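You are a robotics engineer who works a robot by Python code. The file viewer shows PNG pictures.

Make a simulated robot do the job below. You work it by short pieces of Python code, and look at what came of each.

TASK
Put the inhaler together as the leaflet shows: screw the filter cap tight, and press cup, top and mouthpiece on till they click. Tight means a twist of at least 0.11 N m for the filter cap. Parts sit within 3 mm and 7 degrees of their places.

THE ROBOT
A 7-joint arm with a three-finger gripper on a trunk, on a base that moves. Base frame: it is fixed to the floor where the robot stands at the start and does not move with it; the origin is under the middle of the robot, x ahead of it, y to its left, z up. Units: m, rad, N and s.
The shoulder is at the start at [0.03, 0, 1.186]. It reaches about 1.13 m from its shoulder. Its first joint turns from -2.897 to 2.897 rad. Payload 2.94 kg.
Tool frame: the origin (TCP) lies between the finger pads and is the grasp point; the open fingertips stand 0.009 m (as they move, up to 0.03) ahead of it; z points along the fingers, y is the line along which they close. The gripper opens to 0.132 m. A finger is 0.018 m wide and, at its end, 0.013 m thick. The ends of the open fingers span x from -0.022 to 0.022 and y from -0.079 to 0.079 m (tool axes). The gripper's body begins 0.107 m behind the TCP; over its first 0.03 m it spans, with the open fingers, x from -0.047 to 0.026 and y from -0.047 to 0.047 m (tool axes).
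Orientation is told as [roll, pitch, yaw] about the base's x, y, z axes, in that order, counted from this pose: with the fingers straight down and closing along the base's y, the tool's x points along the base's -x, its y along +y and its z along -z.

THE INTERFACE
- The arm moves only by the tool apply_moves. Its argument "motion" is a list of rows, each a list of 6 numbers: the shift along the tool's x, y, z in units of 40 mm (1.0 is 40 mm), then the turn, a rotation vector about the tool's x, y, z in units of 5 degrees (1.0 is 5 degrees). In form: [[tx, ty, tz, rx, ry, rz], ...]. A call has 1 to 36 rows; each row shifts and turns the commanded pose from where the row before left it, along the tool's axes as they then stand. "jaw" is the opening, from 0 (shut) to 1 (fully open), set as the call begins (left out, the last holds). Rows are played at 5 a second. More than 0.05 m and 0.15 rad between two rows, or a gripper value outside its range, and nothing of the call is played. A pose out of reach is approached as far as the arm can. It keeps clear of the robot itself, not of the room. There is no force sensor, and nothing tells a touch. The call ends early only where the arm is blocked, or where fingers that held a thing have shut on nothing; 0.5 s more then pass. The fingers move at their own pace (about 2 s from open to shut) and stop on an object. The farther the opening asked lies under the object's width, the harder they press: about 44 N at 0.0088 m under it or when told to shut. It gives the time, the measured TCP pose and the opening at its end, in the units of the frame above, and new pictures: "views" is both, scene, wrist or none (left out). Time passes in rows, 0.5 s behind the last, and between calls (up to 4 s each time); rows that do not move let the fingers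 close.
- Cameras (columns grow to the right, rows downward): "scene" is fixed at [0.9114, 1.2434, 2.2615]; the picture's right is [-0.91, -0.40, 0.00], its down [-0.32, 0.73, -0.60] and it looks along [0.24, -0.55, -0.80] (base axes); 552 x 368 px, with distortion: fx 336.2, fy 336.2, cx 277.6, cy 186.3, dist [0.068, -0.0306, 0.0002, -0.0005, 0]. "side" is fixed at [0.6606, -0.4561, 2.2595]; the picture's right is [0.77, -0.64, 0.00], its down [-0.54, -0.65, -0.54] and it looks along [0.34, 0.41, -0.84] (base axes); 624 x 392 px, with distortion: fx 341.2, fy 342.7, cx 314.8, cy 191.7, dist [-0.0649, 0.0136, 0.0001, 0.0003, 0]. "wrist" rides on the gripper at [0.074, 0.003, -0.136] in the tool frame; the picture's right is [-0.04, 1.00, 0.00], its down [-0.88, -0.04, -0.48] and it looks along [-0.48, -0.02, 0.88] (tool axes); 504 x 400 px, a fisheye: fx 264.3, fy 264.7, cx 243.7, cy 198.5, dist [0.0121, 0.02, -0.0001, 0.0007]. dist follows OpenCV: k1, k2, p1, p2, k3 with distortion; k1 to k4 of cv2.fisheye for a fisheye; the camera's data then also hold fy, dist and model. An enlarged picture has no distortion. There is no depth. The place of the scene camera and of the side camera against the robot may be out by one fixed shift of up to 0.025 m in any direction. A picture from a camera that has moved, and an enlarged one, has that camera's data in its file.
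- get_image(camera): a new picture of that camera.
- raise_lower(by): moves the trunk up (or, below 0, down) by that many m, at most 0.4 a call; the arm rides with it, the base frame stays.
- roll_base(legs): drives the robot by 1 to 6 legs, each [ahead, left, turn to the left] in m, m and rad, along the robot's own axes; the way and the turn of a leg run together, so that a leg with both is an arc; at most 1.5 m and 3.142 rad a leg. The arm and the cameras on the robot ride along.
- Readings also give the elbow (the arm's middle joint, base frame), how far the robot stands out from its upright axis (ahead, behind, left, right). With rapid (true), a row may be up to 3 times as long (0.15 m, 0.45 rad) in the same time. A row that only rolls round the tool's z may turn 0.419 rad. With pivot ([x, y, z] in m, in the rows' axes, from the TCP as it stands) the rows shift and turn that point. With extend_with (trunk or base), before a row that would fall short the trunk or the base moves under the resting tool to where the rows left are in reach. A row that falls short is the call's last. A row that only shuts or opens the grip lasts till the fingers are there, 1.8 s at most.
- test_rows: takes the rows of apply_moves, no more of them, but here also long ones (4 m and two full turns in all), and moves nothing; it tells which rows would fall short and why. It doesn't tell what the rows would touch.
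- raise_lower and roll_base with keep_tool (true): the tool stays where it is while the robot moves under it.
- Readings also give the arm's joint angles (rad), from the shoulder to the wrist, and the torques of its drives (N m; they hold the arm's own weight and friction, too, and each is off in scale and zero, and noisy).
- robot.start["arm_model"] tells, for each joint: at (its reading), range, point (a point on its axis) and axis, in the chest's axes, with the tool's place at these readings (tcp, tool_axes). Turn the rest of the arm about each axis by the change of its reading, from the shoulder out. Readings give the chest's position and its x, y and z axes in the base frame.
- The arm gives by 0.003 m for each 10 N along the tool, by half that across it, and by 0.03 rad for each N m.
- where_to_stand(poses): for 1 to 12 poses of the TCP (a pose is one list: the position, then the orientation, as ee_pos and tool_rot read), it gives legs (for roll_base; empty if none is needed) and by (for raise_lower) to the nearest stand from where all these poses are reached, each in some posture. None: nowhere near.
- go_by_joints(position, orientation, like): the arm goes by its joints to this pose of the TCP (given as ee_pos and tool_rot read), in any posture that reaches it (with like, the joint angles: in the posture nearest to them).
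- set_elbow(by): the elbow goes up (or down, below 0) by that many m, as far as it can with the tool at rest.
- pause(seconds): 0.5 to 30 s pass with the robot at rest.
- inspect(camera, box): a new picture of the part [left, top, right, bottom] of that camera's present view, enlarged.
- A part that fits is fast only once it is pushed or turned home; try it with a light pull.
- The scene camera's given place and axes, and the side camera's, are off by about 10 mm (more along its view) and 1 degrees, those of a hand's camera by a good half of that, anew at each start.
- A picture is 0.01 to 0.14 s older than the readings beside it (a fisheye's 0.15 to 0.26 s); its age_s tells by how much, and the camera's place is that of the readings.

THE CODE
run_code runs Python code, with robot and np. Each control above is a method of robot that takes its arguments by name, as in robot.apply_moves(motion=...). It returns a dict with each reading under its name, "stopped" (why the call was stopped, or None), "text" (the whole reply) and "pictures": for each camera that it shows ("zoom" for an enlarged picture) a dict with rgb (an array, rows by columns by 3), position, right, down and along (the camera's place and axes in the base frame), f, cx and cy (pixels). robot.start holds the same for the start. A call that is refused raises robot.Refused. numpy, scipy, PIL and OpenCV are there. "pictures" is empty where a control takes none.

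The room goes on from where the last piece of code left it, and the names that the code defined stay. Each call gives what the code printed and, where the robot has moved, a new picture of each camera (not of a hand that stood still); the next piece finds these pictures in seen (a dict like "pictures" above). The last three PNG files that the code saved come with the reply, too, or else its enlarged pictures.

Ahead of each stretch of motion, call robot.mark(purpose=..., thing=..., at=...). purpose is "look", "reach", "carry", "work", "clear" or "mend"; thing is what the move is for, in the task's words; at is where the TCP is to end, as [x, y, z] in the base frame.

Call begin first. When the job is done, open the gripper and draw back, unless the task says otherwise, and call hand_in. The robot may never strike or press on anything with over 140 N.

Request:
begin()

```text
The code runs in /workdir/runs/start0.
time_s: 0.0
ee_pos: [0.4952, 0.0482, 1.077]
tool_rot: [0.0, 0.002, 0.0]
finger_gap: 0.1318
joint angles: [-0.101, 0.005, 0.424, 1.885, 0.0, 0.826, 0.101]
joint torques: [1.32, -10.54, -24.61, -6.94, 0.52, 0.29, -0.08]
elbow: [0.1646, 0.0099, 1.5954]
trunk travel left (down, up): [-0.249, 0.291]
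robot x, y, heading: [0.002, 0.0005, -0.004]
stands out: [0.552, 0.27, 0.283, 0.27]
chest position: [0.004, 0.0011, 1.1848]
chest axes: [[1.0, 0.0, -0.0036], [0.0, 1.0, -0.0013], [0.0036, 0.0013, 1.0]]
at 0 s; pictures: scene, wrist, side
```

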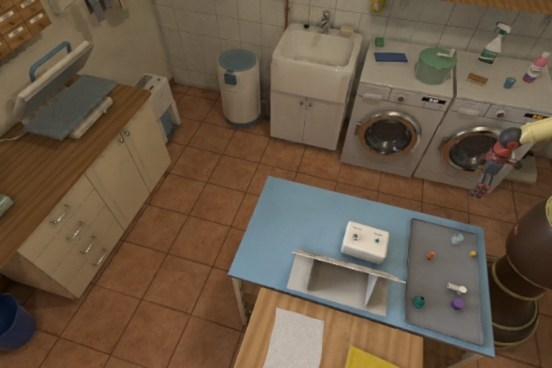

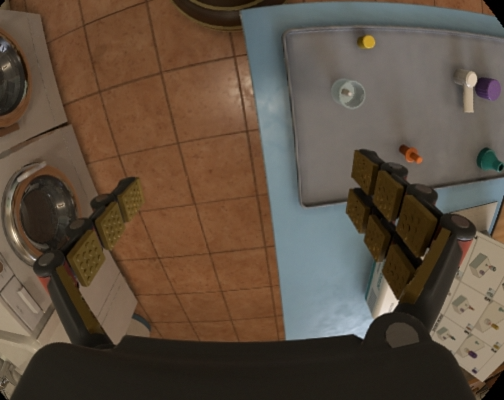

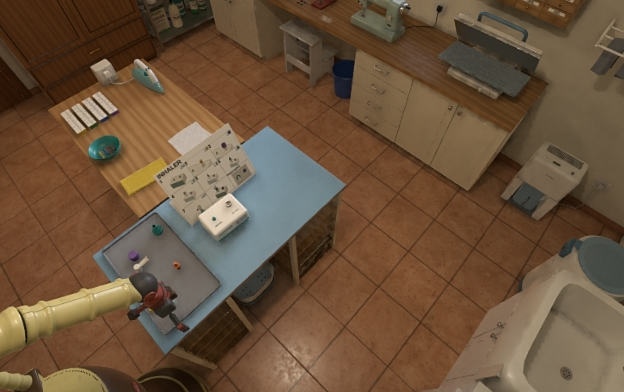

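```python
from PIL import Image
import cv2
print(robot.start.keys())
print(robot.start['arm_model'])
r=robot.inspect(camera='side',box=[150,115,265,230]); Z1=r['pictures']['zoom']; print(r['text'])
print({k:(v if k!='rgb' else v.shape) for k,v in Z1.items()})
Image.fromarray(Z1['rgb']).save('a.png')
r=robot.inspect(camera='side',box=[105,210,225,330]); Z2=r['pictures']['zoom']
Image.fromarray(Z2['rgb']).save('b.png')
r=robot.inspect(camera='scene',box=[390,215,500,325]); Z3=r['pictures']['zoom']
Image.fromarray(Z3['rgb']).save('c.png')
```

```text
dict_keys(['stopped', 'text', 'time_s', 'ee_pos', 'tool_rot', 'finger_gap', 'joint angles', 'joint torques', 'elbow', 'trunk travel left (down, up)', 'robot x, y, heading', 'stands out', 'chest position', 'chest axes', 'pictures', 'arm_model'])
{'at': [-0.10193, 0.00489, 0.42342, 1.88565, 0.0, 0.82519, 0.10193], 'range': [[-2.86234, 2.86234], [-1.46608, 2.05949], [-0.45379, 1.65806], [0.03491, 2.56563], [-2.86234, 2.86234], [-2.00713, 2.00713], [-3.00197, 3.00197]], 'point': [[0.0264, -0.0013, -0.1768], [0.0258, -0.0015, 0.0012], [0.026, -0.0017, 0.2248], [0.1554, 0.0114, 0.4114], [0.2803, 0.0242, 0.3531], [0.4866, 0.0455, 0.1639], [0.4871, 0.0456, 0.0939]], 'axis': [[0.0036, 0.0013, -1.0], [-0.1017, 0.9948, 0.0009], [-0.1017, 0.9948, 0.0009], [-0.1017, 0.9948, 0.0009], [0.735, 0.0758, -0.6739], [-0.1018, 0.9948, 0.0009], [0.0061, 0.0015, -1.0]], 'slides': [False, False, False, False, False, False, False], 'tcp': [0.4883, 0.0459, -0.1041], 'tool_axes': [[-1.0, 0.0, -0.0061], [0.0, 1.0, 0.0015], [0.0061, 0.0015, -1.0]]}
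3.33 times; it has an f, cx and cy of its own
{'position': array([ 0.6606, -0.4561,  2.2595]), 'right': array([ 0.7673, -0.6413,  0.    ]), 'down': array([-0.5415, -0.6478, -0.5358]), 'along': array([ 0.3436,  0.4111, -0.8444]), 'f': 1136.7, 'cx': 674.8, 'cy': 259.2, 'age_s': 0.065, 'rgb': (388, 624, 3)}
at 0 s; pictures: a.png, b.png, c.png
```

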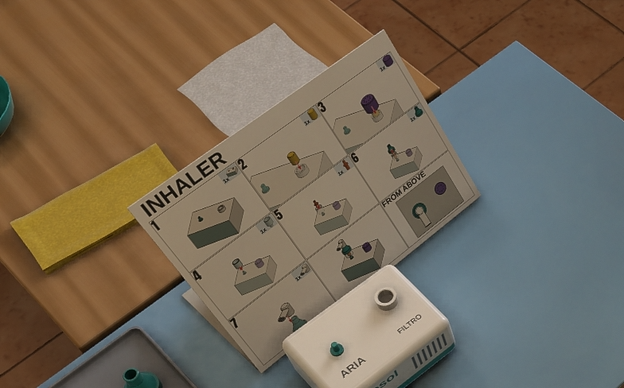

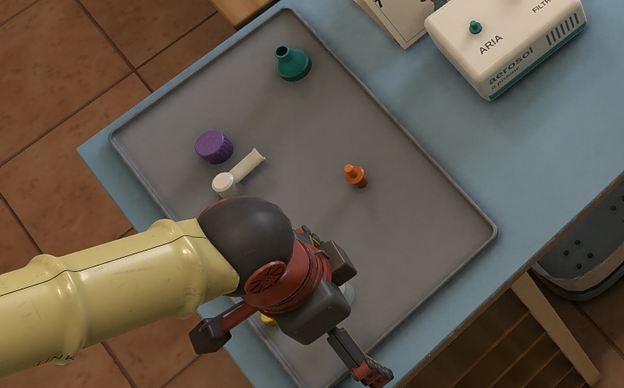

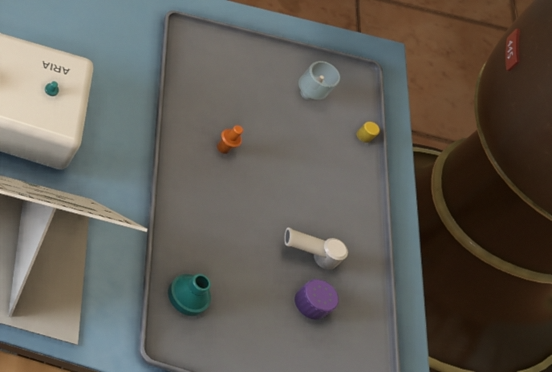

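```python
def zoom(cam,box,name=None,scale=2):
    r=robot.inspect(camera=cam,box=box); Z=r['pictures']['zoom']
    if name:
        im=Image.fromarray(Z['rgb']); im=im.resize((im.width*scale,im.height*scale),Image.LANCZOS); im.save(name)
    return Z
L1=zoom('side',[155,150,215,190],'a.png')
L2=zoom('side',[195,125,255,165],'b.png')
L3=zoom('side',[175,170,245,215],'c.png')
print(L1['f'],L2['f'],L3['f'])
```

```text
3271.7 3278.9 2928.0
at 0 s; pictures: a.png, b.png, c.png
```

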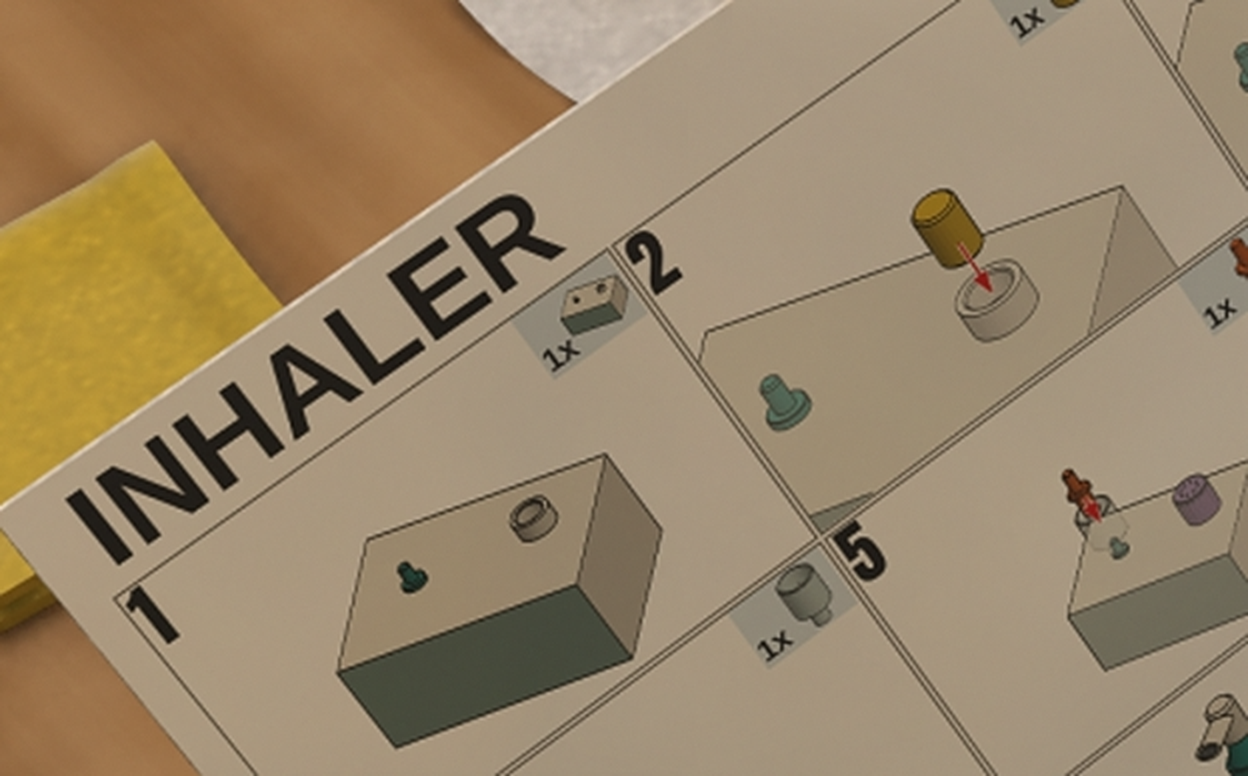

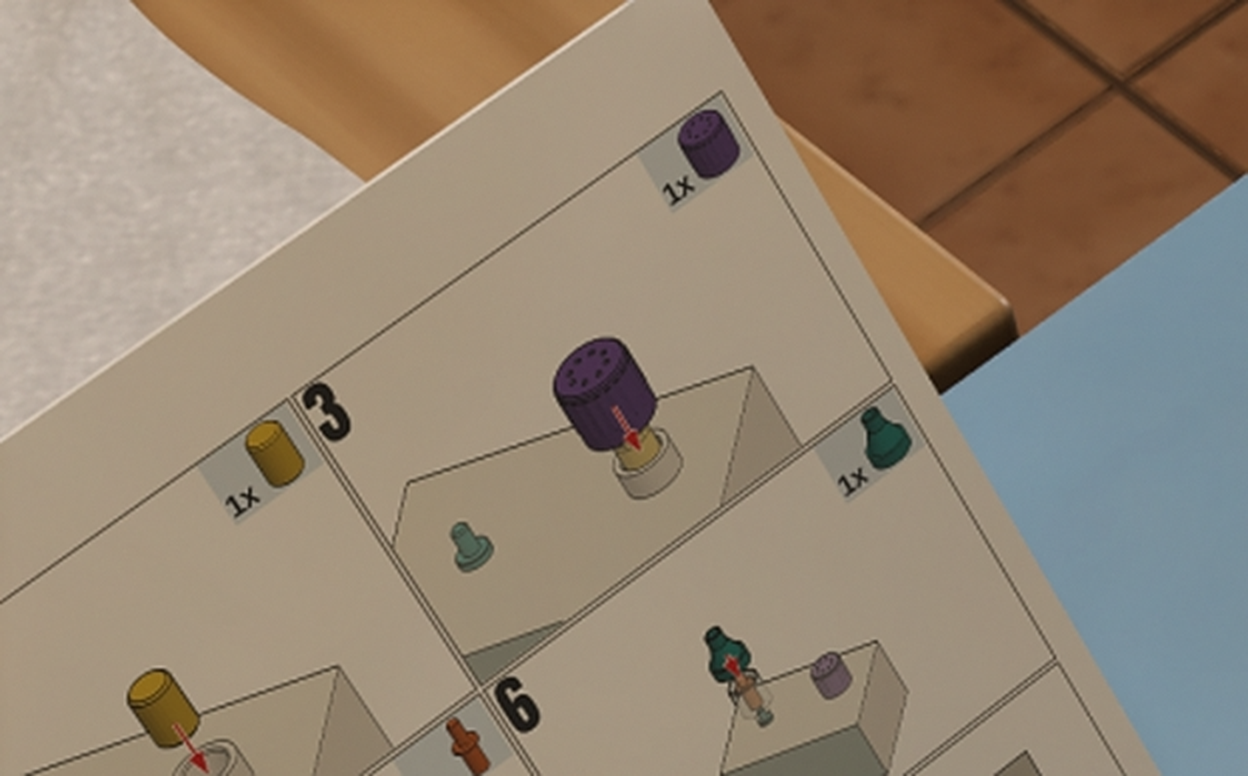

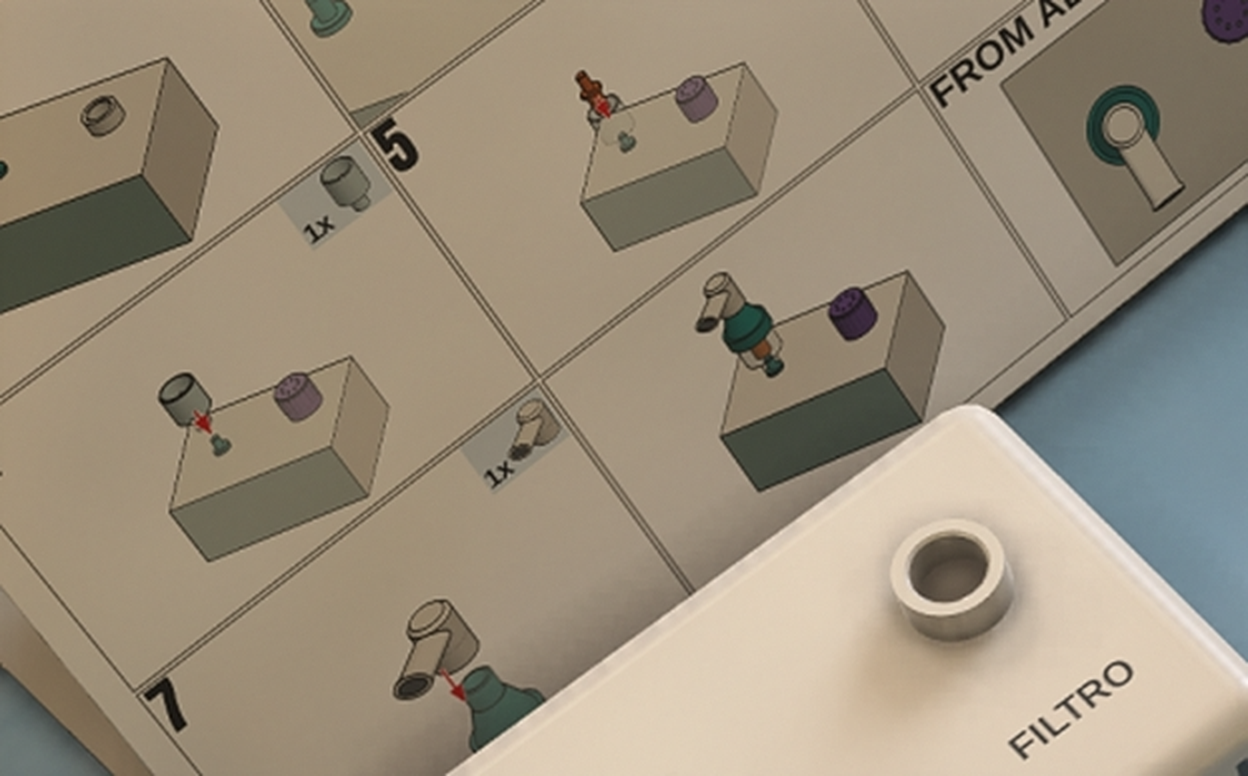

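```python
def zrot(cam,box,name,ang,scale=2):
    Z=zoom(cam,box)
    im=Image.fromarray(Z['rgb']); im=im.resize((im.width*scale,im.height*scale),Image.LANCZOS).rotate(ang,Image.BICUBIC,expand=True); im.save(name); return Z
zrot('side',[218,155,258,190],'a.png',-36)
zrot('side',[196,160,232,196],'b.png',-34)
zrot('side',[195,190,255,245],'c.png',0);
```

```text
at 0 s; pictures: a.png, b.png, c.png
```

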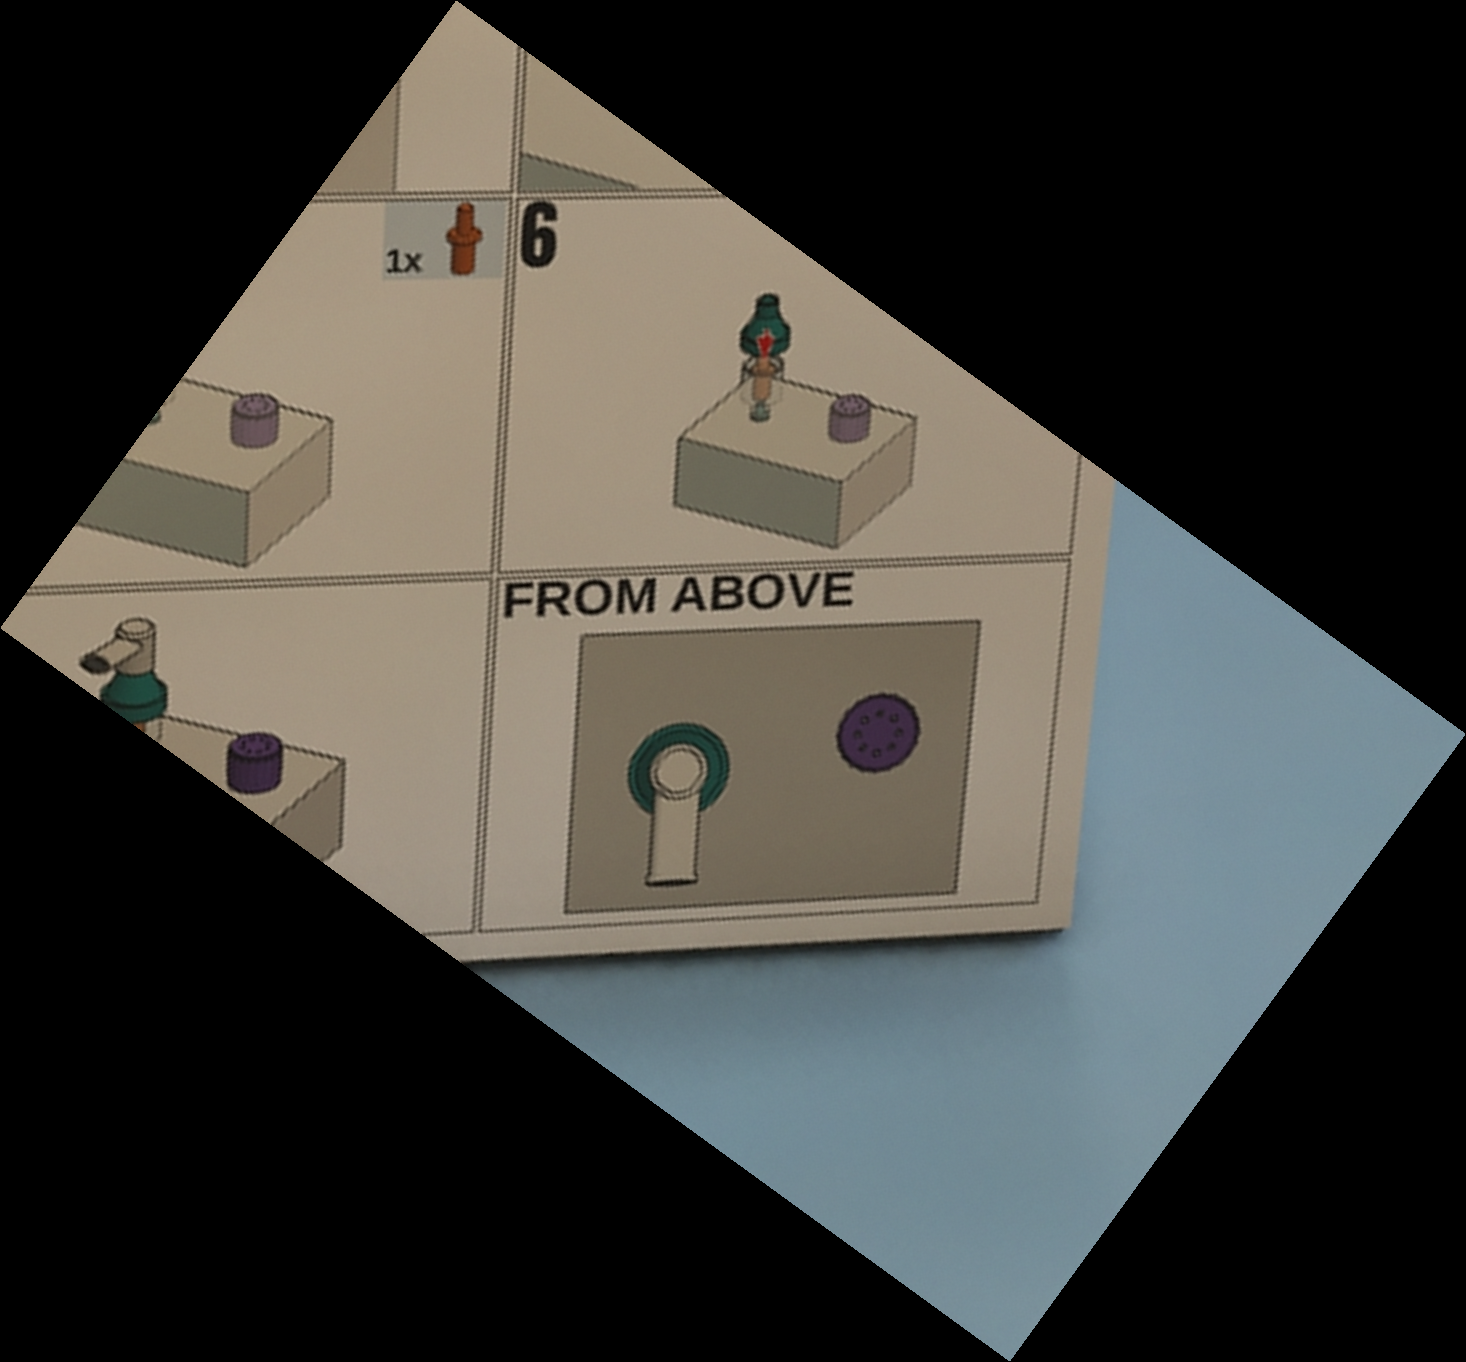

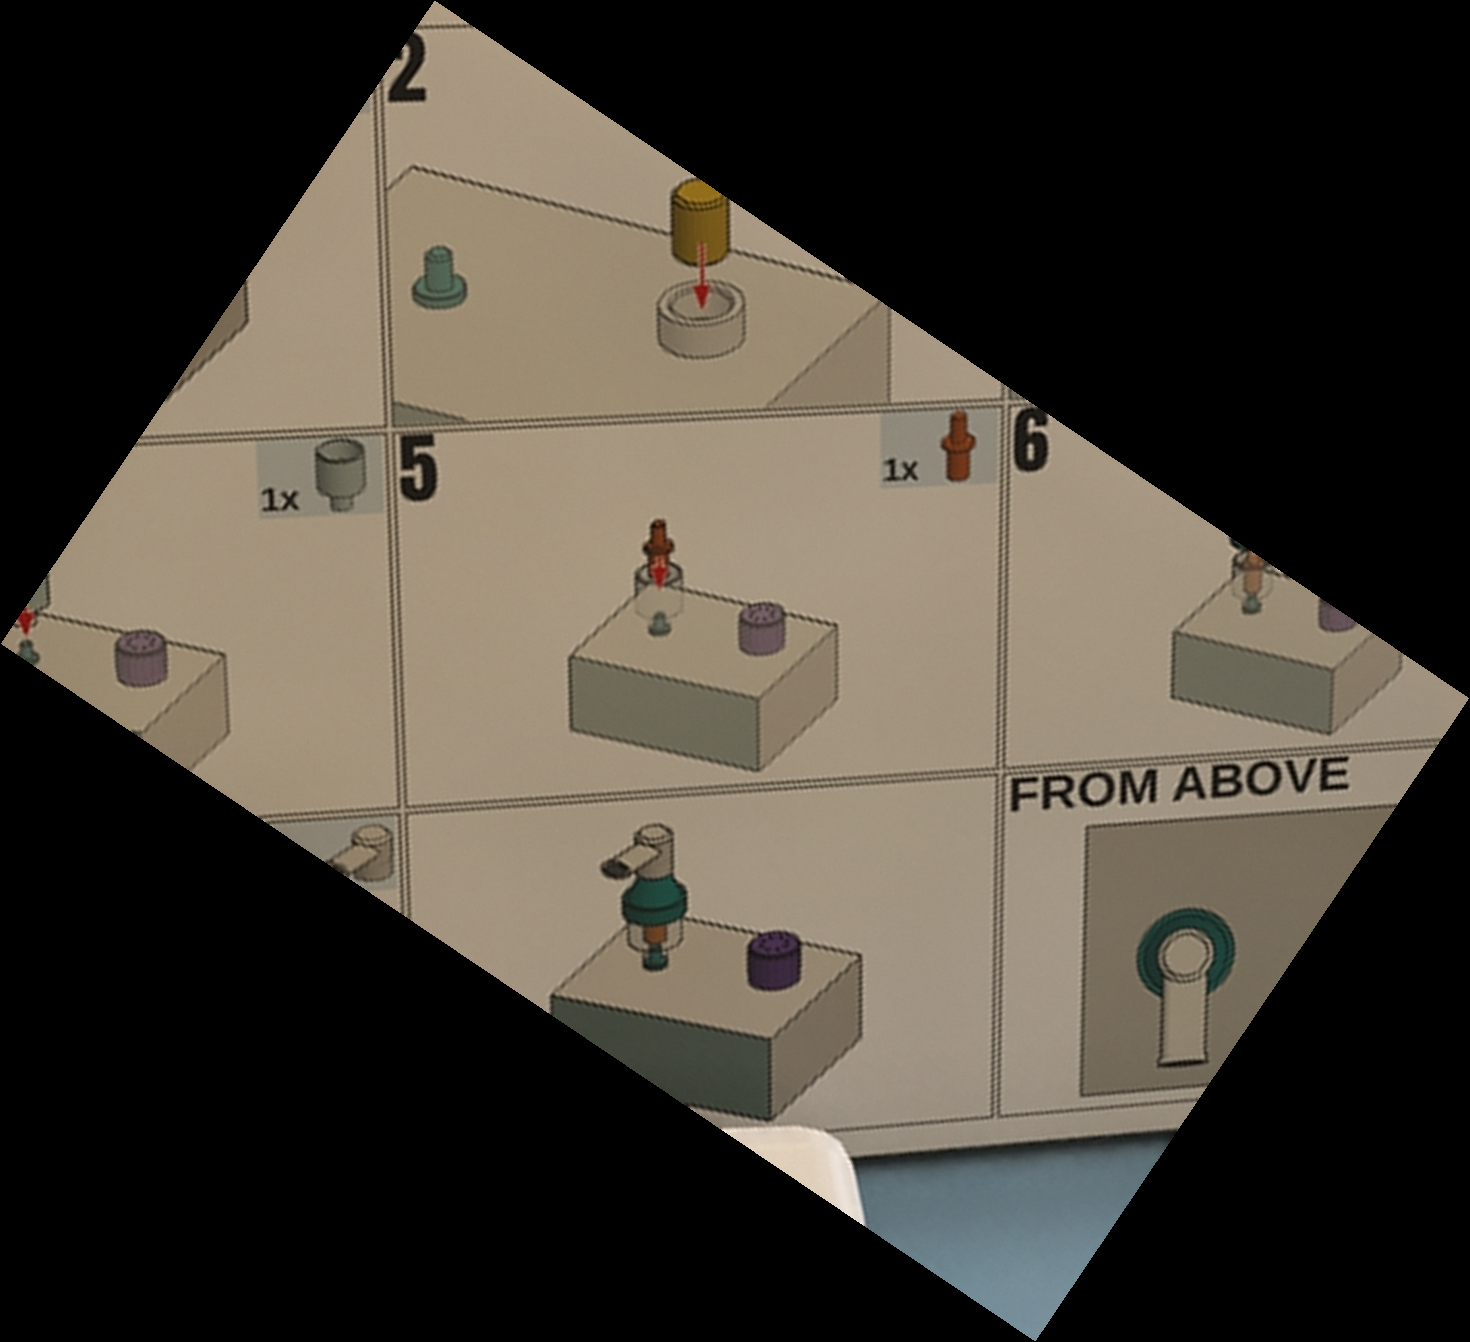

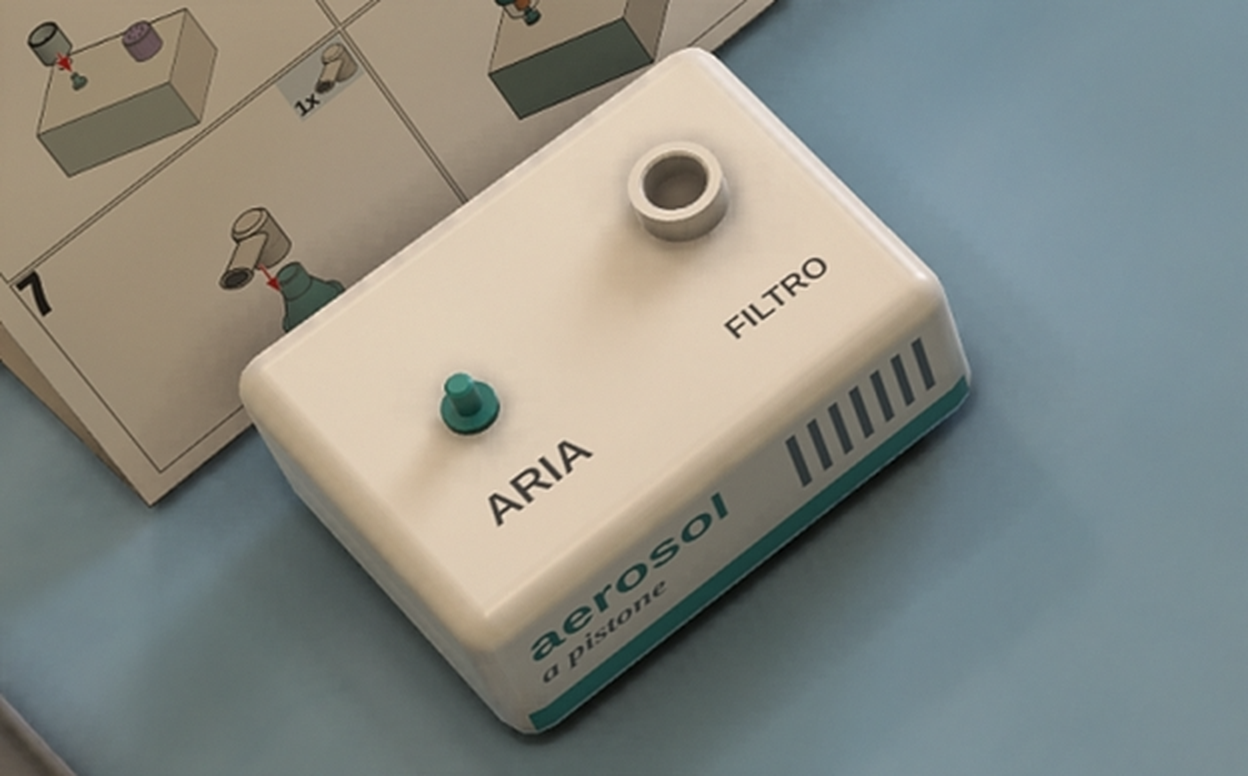

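```python
print({k:(v if k!='rgb' else v.shape) for k,v in robot.start['pictures']['wrist'].items()})
SA=zoom('scene',[420,225,486,269],'a.png')
SB=zoom('scene',[406,274,472,318],'b.png')
SC=zoom('scene',[332,218,398,266],'c.png')
for Z in (SA,SB,SC): print(Z['f'],Z['cx'],Z['cy'],Z['rgb'].shape,Z['along'])
```

```text
{'position': array([0.4227, 0.0511, 1.2121]), 'right': array([ 0.0432,  0.9991, -0.0011]), 'down': array([ 0.8793, -0.0374,  0.4747]), 'along': array([ 0.4742, -0.0215, -0.8801]), 'f': 264.3, 'cx': 243.7, 'cy': 198.5, 'fy': 264.7, 'dist': array([ 0.0121,  0.02  , -0.0001,  0.0007]), 'model': 'fisheye', 'age_s': 0.165, 'rgb': (400, 504, 3)}
2865.7 -1193.2 -322.9 (372, 552, 3) [ 0.2447 -0.5531 -0.7964]
2865.7 -1074.2 -731.7 (372, 552, 3) [ 0.2447 -0.5531 -0.7964]
2617.7 -399.6 -244.8 (372, 552, 3) [ 0.2447 -0.5531 -0.7964]
at 0 s; pictures: a.png, b.png, c.png
```

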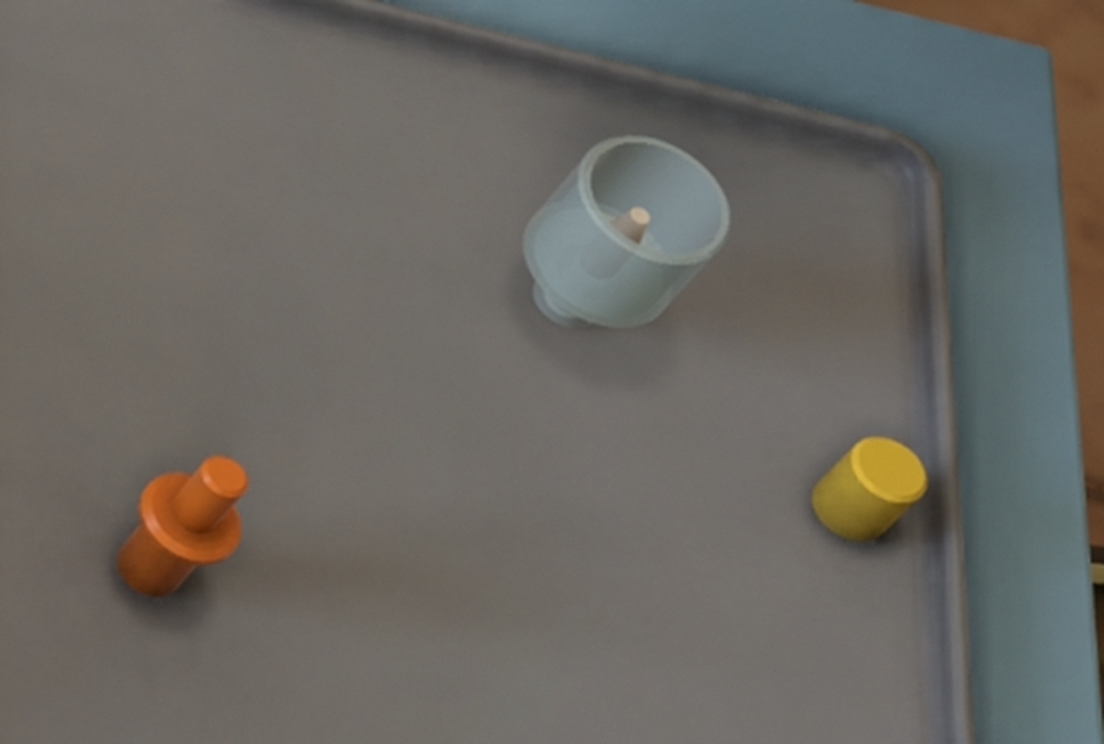

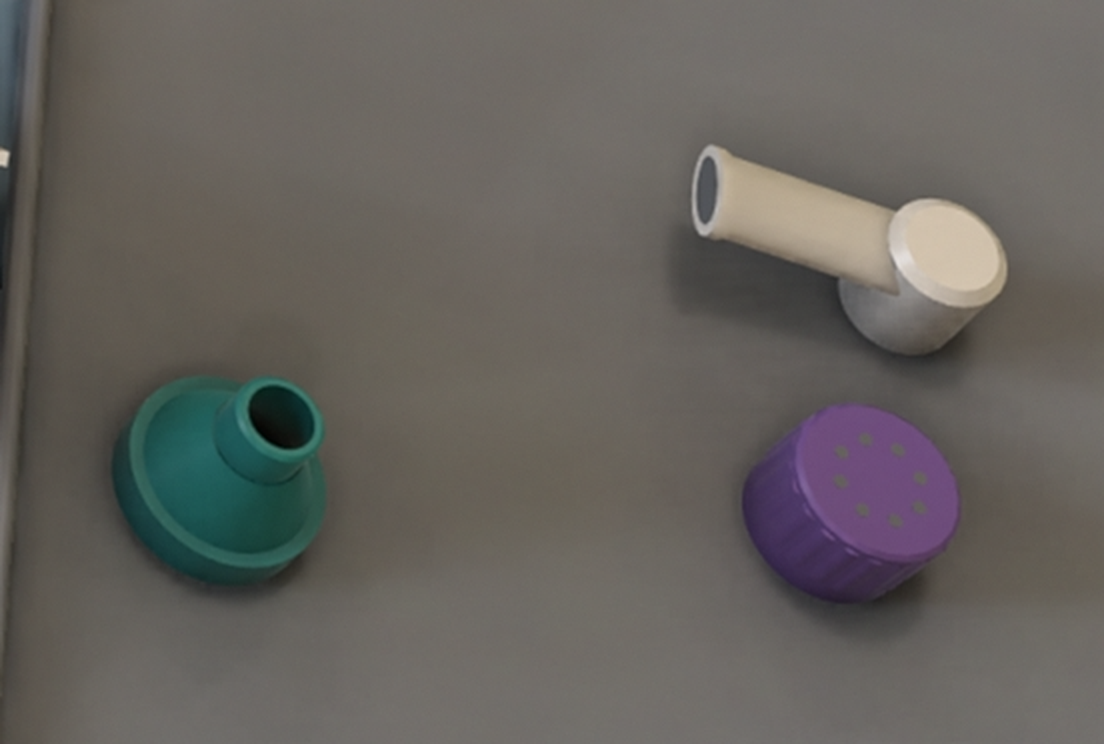

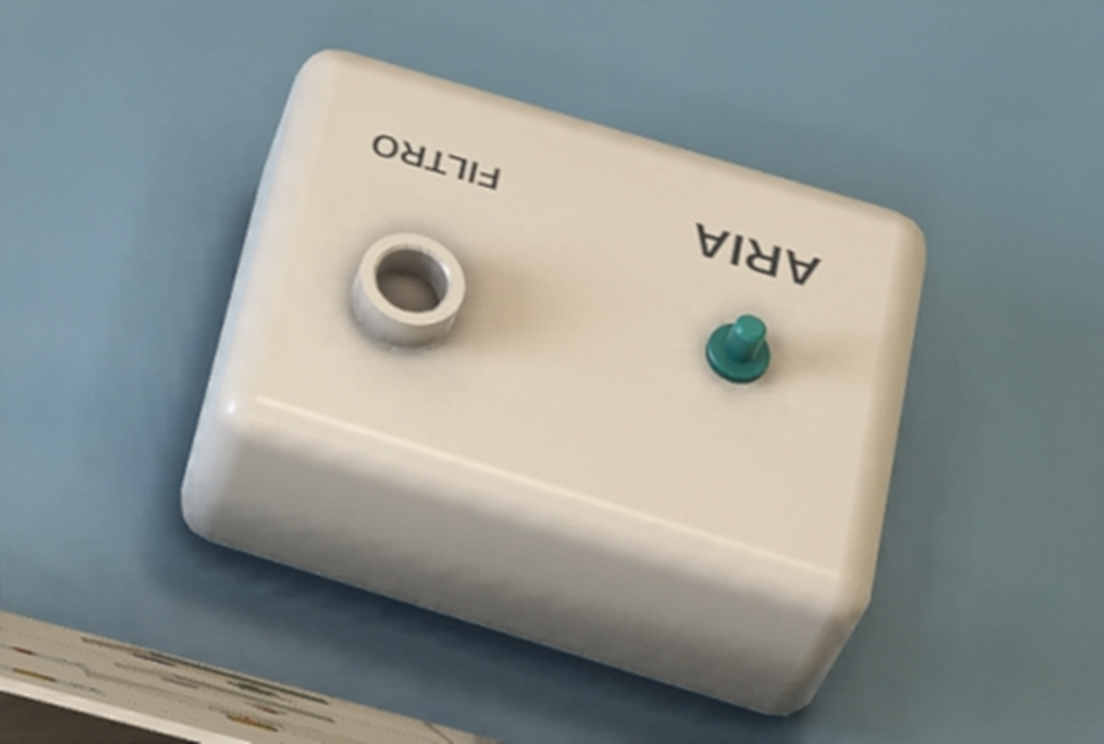

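```python
DA=zoom('side',[122,240,188,280],'a.png')
DB=zoom('side',[130,210,196,250],'b.png')
DC=zoom('side',[195,190,255,245],'c.png')
for Z in (DA,DB,DC): print(Z['f'],Z['cx'],Z['cy'],Z['rgb'].shape,Z['along'])
```

```text
3060.5 1773.1 -427.9 (388, 624, 3) [ 0.3436  0.4111 -0.8444]
3087.9 1707.7 -157.4 (388, 624, 3) [ 0.3436  0.4111 -0.8444]
2400.3 948.4 11.7 (388, 624, 3) [ 0.3436  0.4111 -0.8444]
at 0 s; pictures: a.png, b.png, c.png
```

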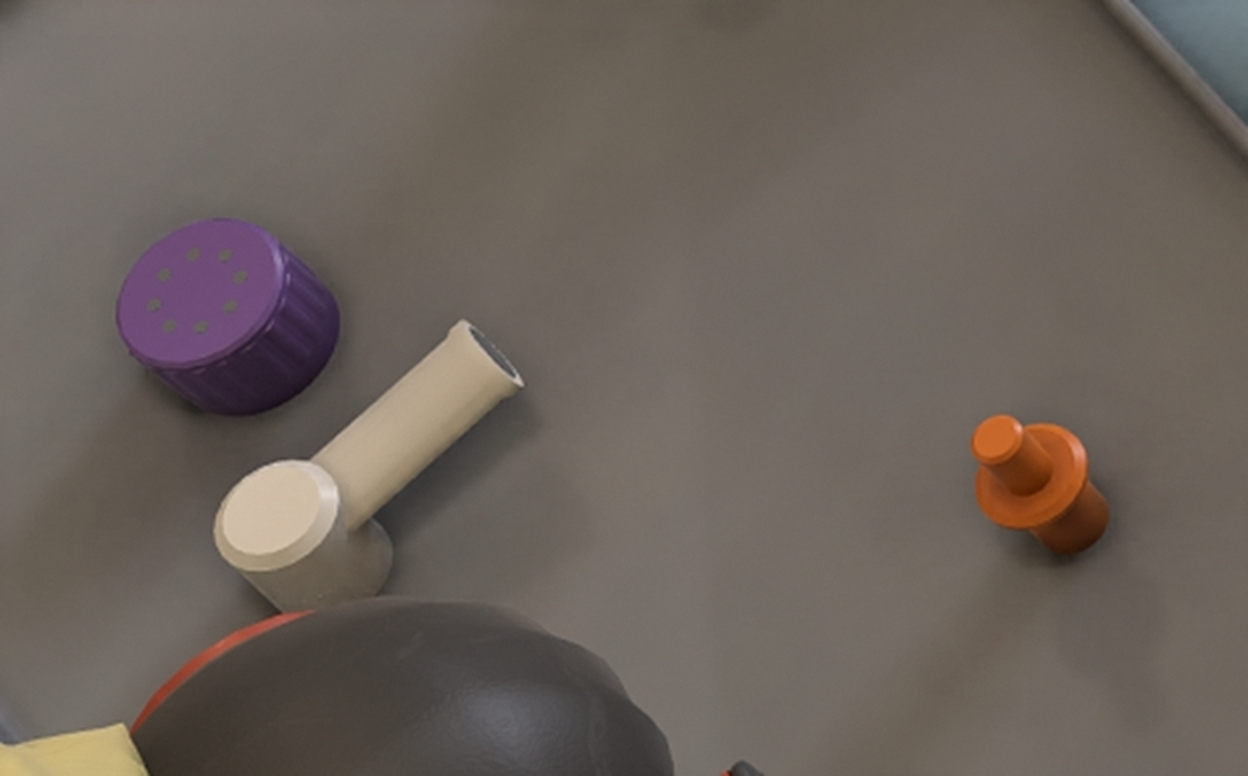

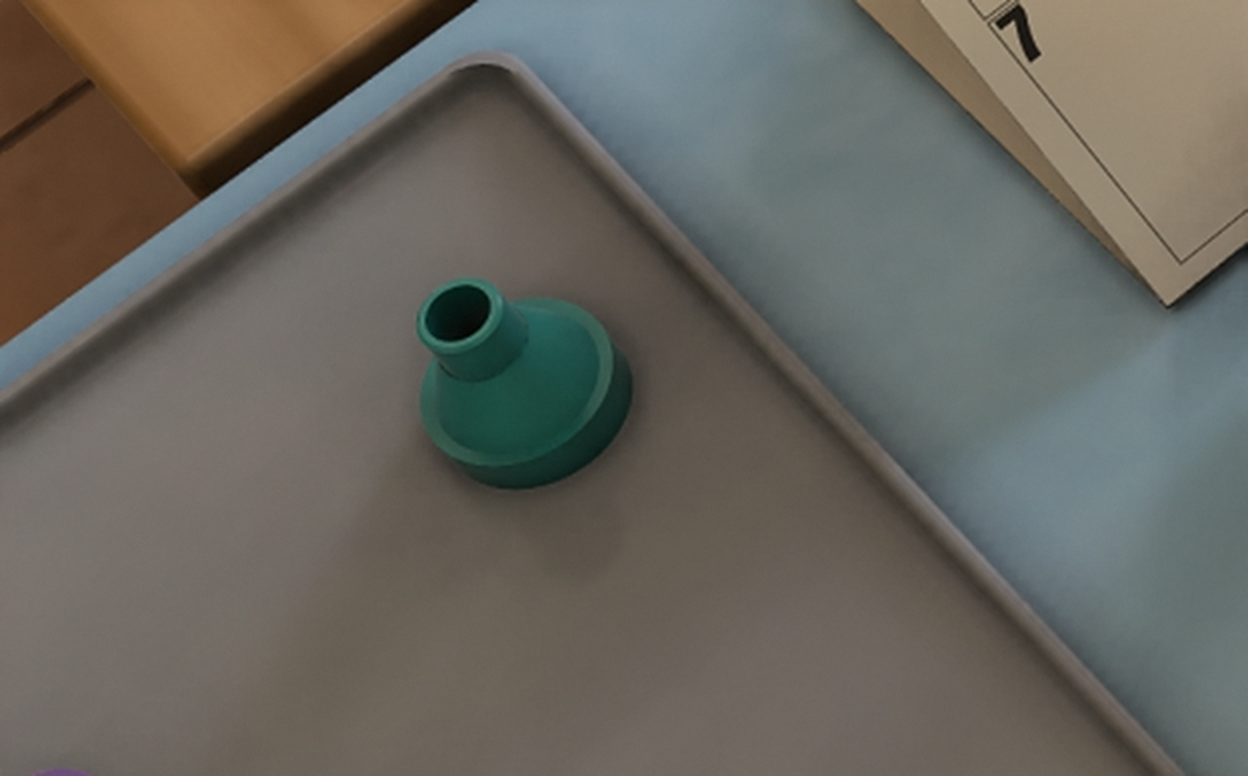

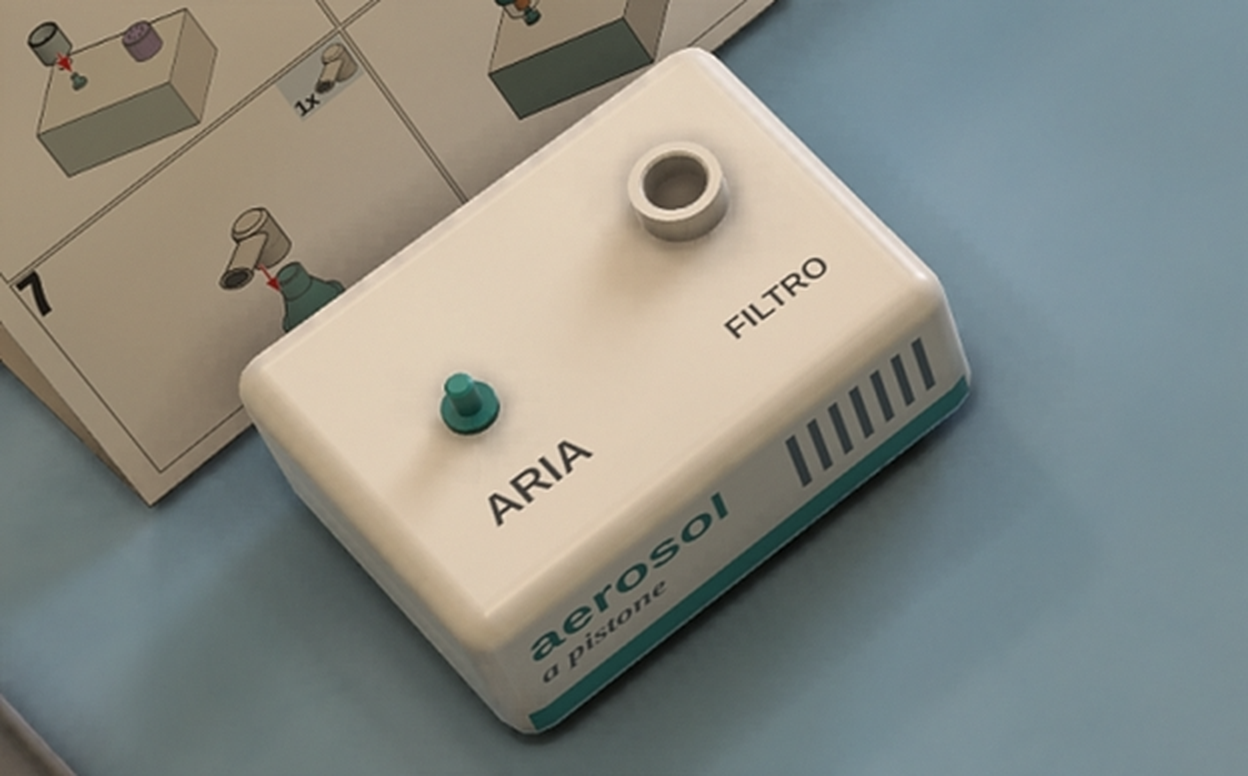

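```python
WA=zoom('wrist',[300,20,420,120],'a.png')
WB=zoom('wrist',[385,55,504,185],'b.png')
WC=zoom('wrist',[230,0,504,230],'c.png')
for Z in (WA,WB,WC): print(Z['f'],Z['cx'],Z['cy'],Z['rgb'].shape,Z['along'],Z['position'])
```

```text
709.0 -158.1 696.0 (504, 504, 3) [ 0.4742 -0.0215 -0.8801] [0.4227 0.0511 1.2121]
482.5 -284.6 482.3 (504, 504, 3) [ 0.4742 -0.0215 -0.8801] [0.4227 0.0511 1.2121]
217.5 37.4 466.2 (504, 504, 3) [ 0.4742 -0.0215 -0.8801] [0.4227 0.0511 1.2121]
at 0 s; pictures: a.png, b.png, c.png
```

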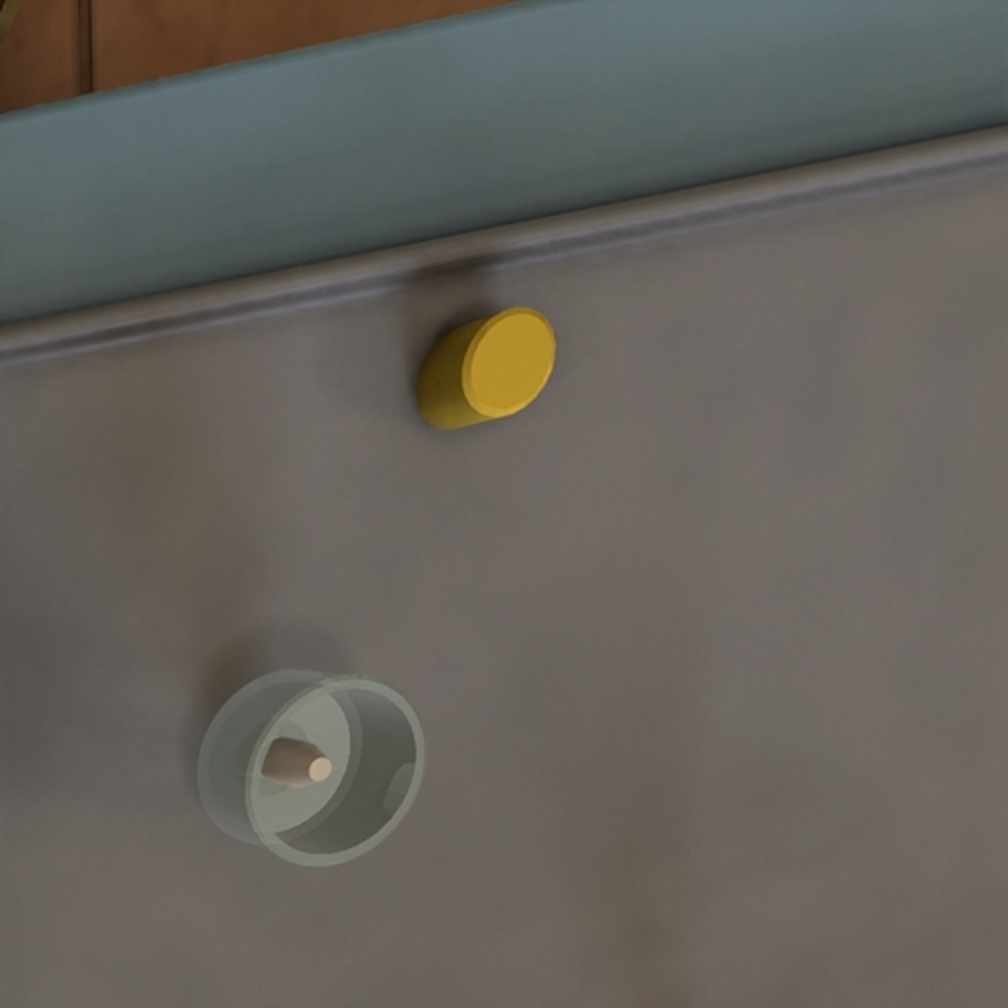

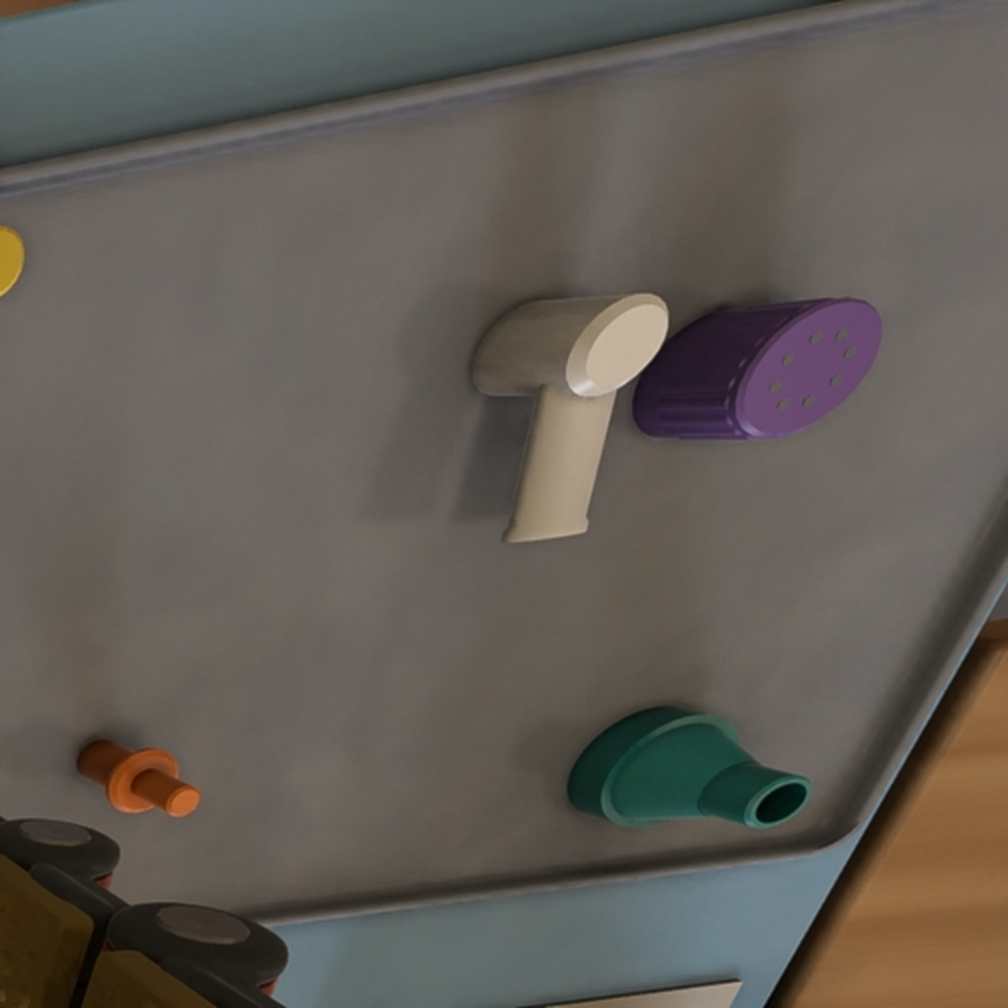

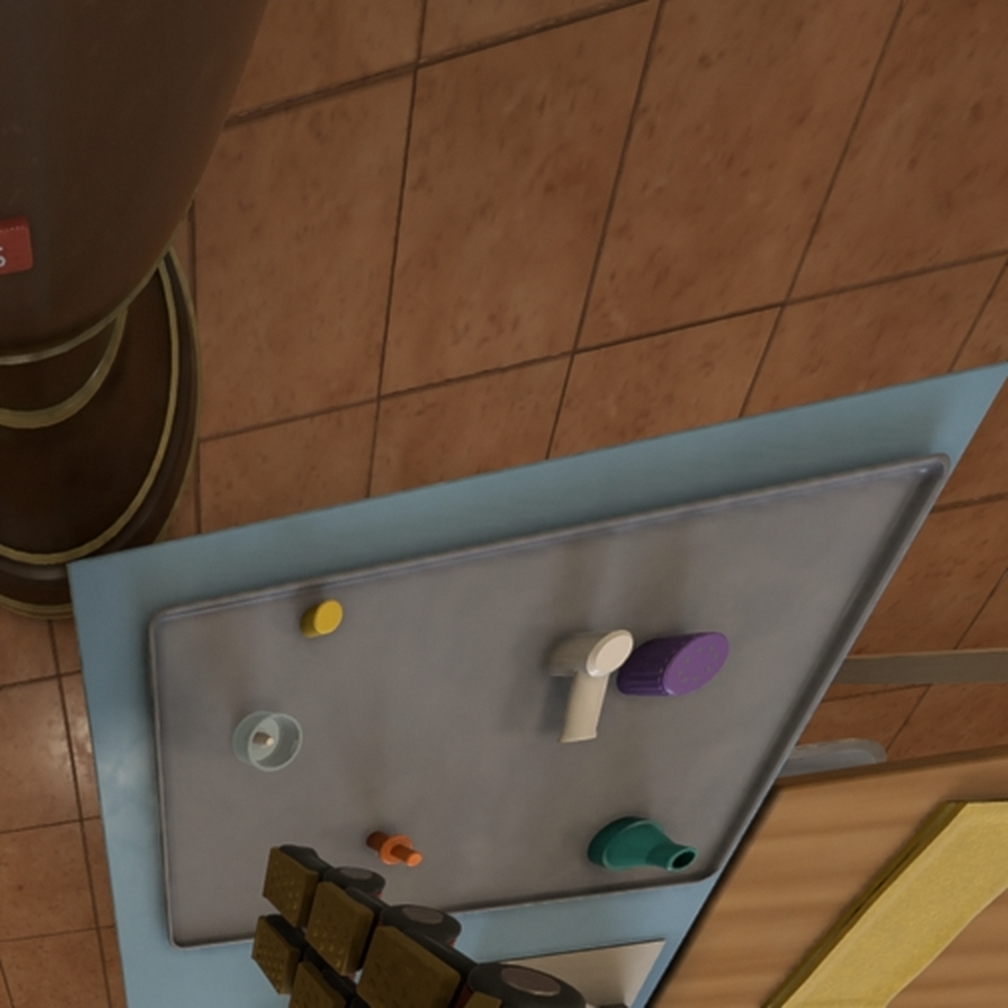

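```python
from scipy.spatial.transform import Rotation as Rot
from scipy.optimize import least_squares
np.set_printoptions(precision=4,suppress=True,linewidth=160)
def camR(Z): return np.stack([Z['right'],Z['down'],Z['along']],1)
def rayc(Z,uv,s=2):
    u=(uv[0]+.5)/s-.5; v=(uv[1]+.5)/s-.5
    d=np.array([(u-Z['cx'])/Z['f'],(v-Z['cy'])/Z['f'],1.]); return d/np.linalg.norm(d)
def tri0(obs):
    A=np.zeros((3,3));b=np.zeros(3);L=[]
    for Z,uv in obs:
        d=camR(Z)@rayc(Z,uv); d/=np.linalg.norm(d); M=np.eye(3)-np.outer(d,d);A+=M;b+=M@Z['position'];L.append((M,Z['position']))
    p=np.linalg.solve(A,b); return p,np.array([np.linalg.norm(M@(p-o)) for M,o in L])
P0={'yel':[(SA,(889,469)),(WA,(509,362))],
'cupnoz':[(SA,(639,216)),(WA,(321,769))],
'org':[(SA,(224,476)),(DA,(997,438)),(WB,(183,800))],
'pur':[(SB,(880,480)),(DA,(197,291)),(WB,(812,370))],
'mou':[(SB,(950,247)),(DA,(273,510)),(WB,(624,345))],
'grn':[(SB,(280,418)),(DB,(459,315)),(WB,(780,801))],
'sock':[(SC,(411,279)),(DC,(675,181))],
'noz':[(SC,(750,327)),(DC,(458,384))]}
for k,v in P0.items(): print(k,*tri0(v))
GS=zoom('scene',[455,120,545,205],'a.png')
GD=zoom('side',[115,265,200,340],'b.png')
GW=zoom('wrist',[20,100,490,350],'c.png')
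```

```text
yel [0.3781 0.2353 0.8278] [0.0008 0.0008]
cupnoz [0.4572 0.1985 0.8511] [0.001 0.001]
org [0.5443 0.3306 0.8629] [0.0081 0.0156 0.0085]
pur [0.4108 0.5041 0.841 ] [0.0071 0.0168 0.0099]
mou [0.4018 0.4369 0.8435] [0.0073 0.0164 0.0093]
grn [0.554  0.557  0.8604] [0.0075 0.0162 0.0094]
sock [0.8783 0.4153 0.9001] [0.0119 0.0119]
noz [0.7839 0.3925 0.9039] [0.0117 0.0117]
at 0 s; pictures: a.png, b.png, c.png
```

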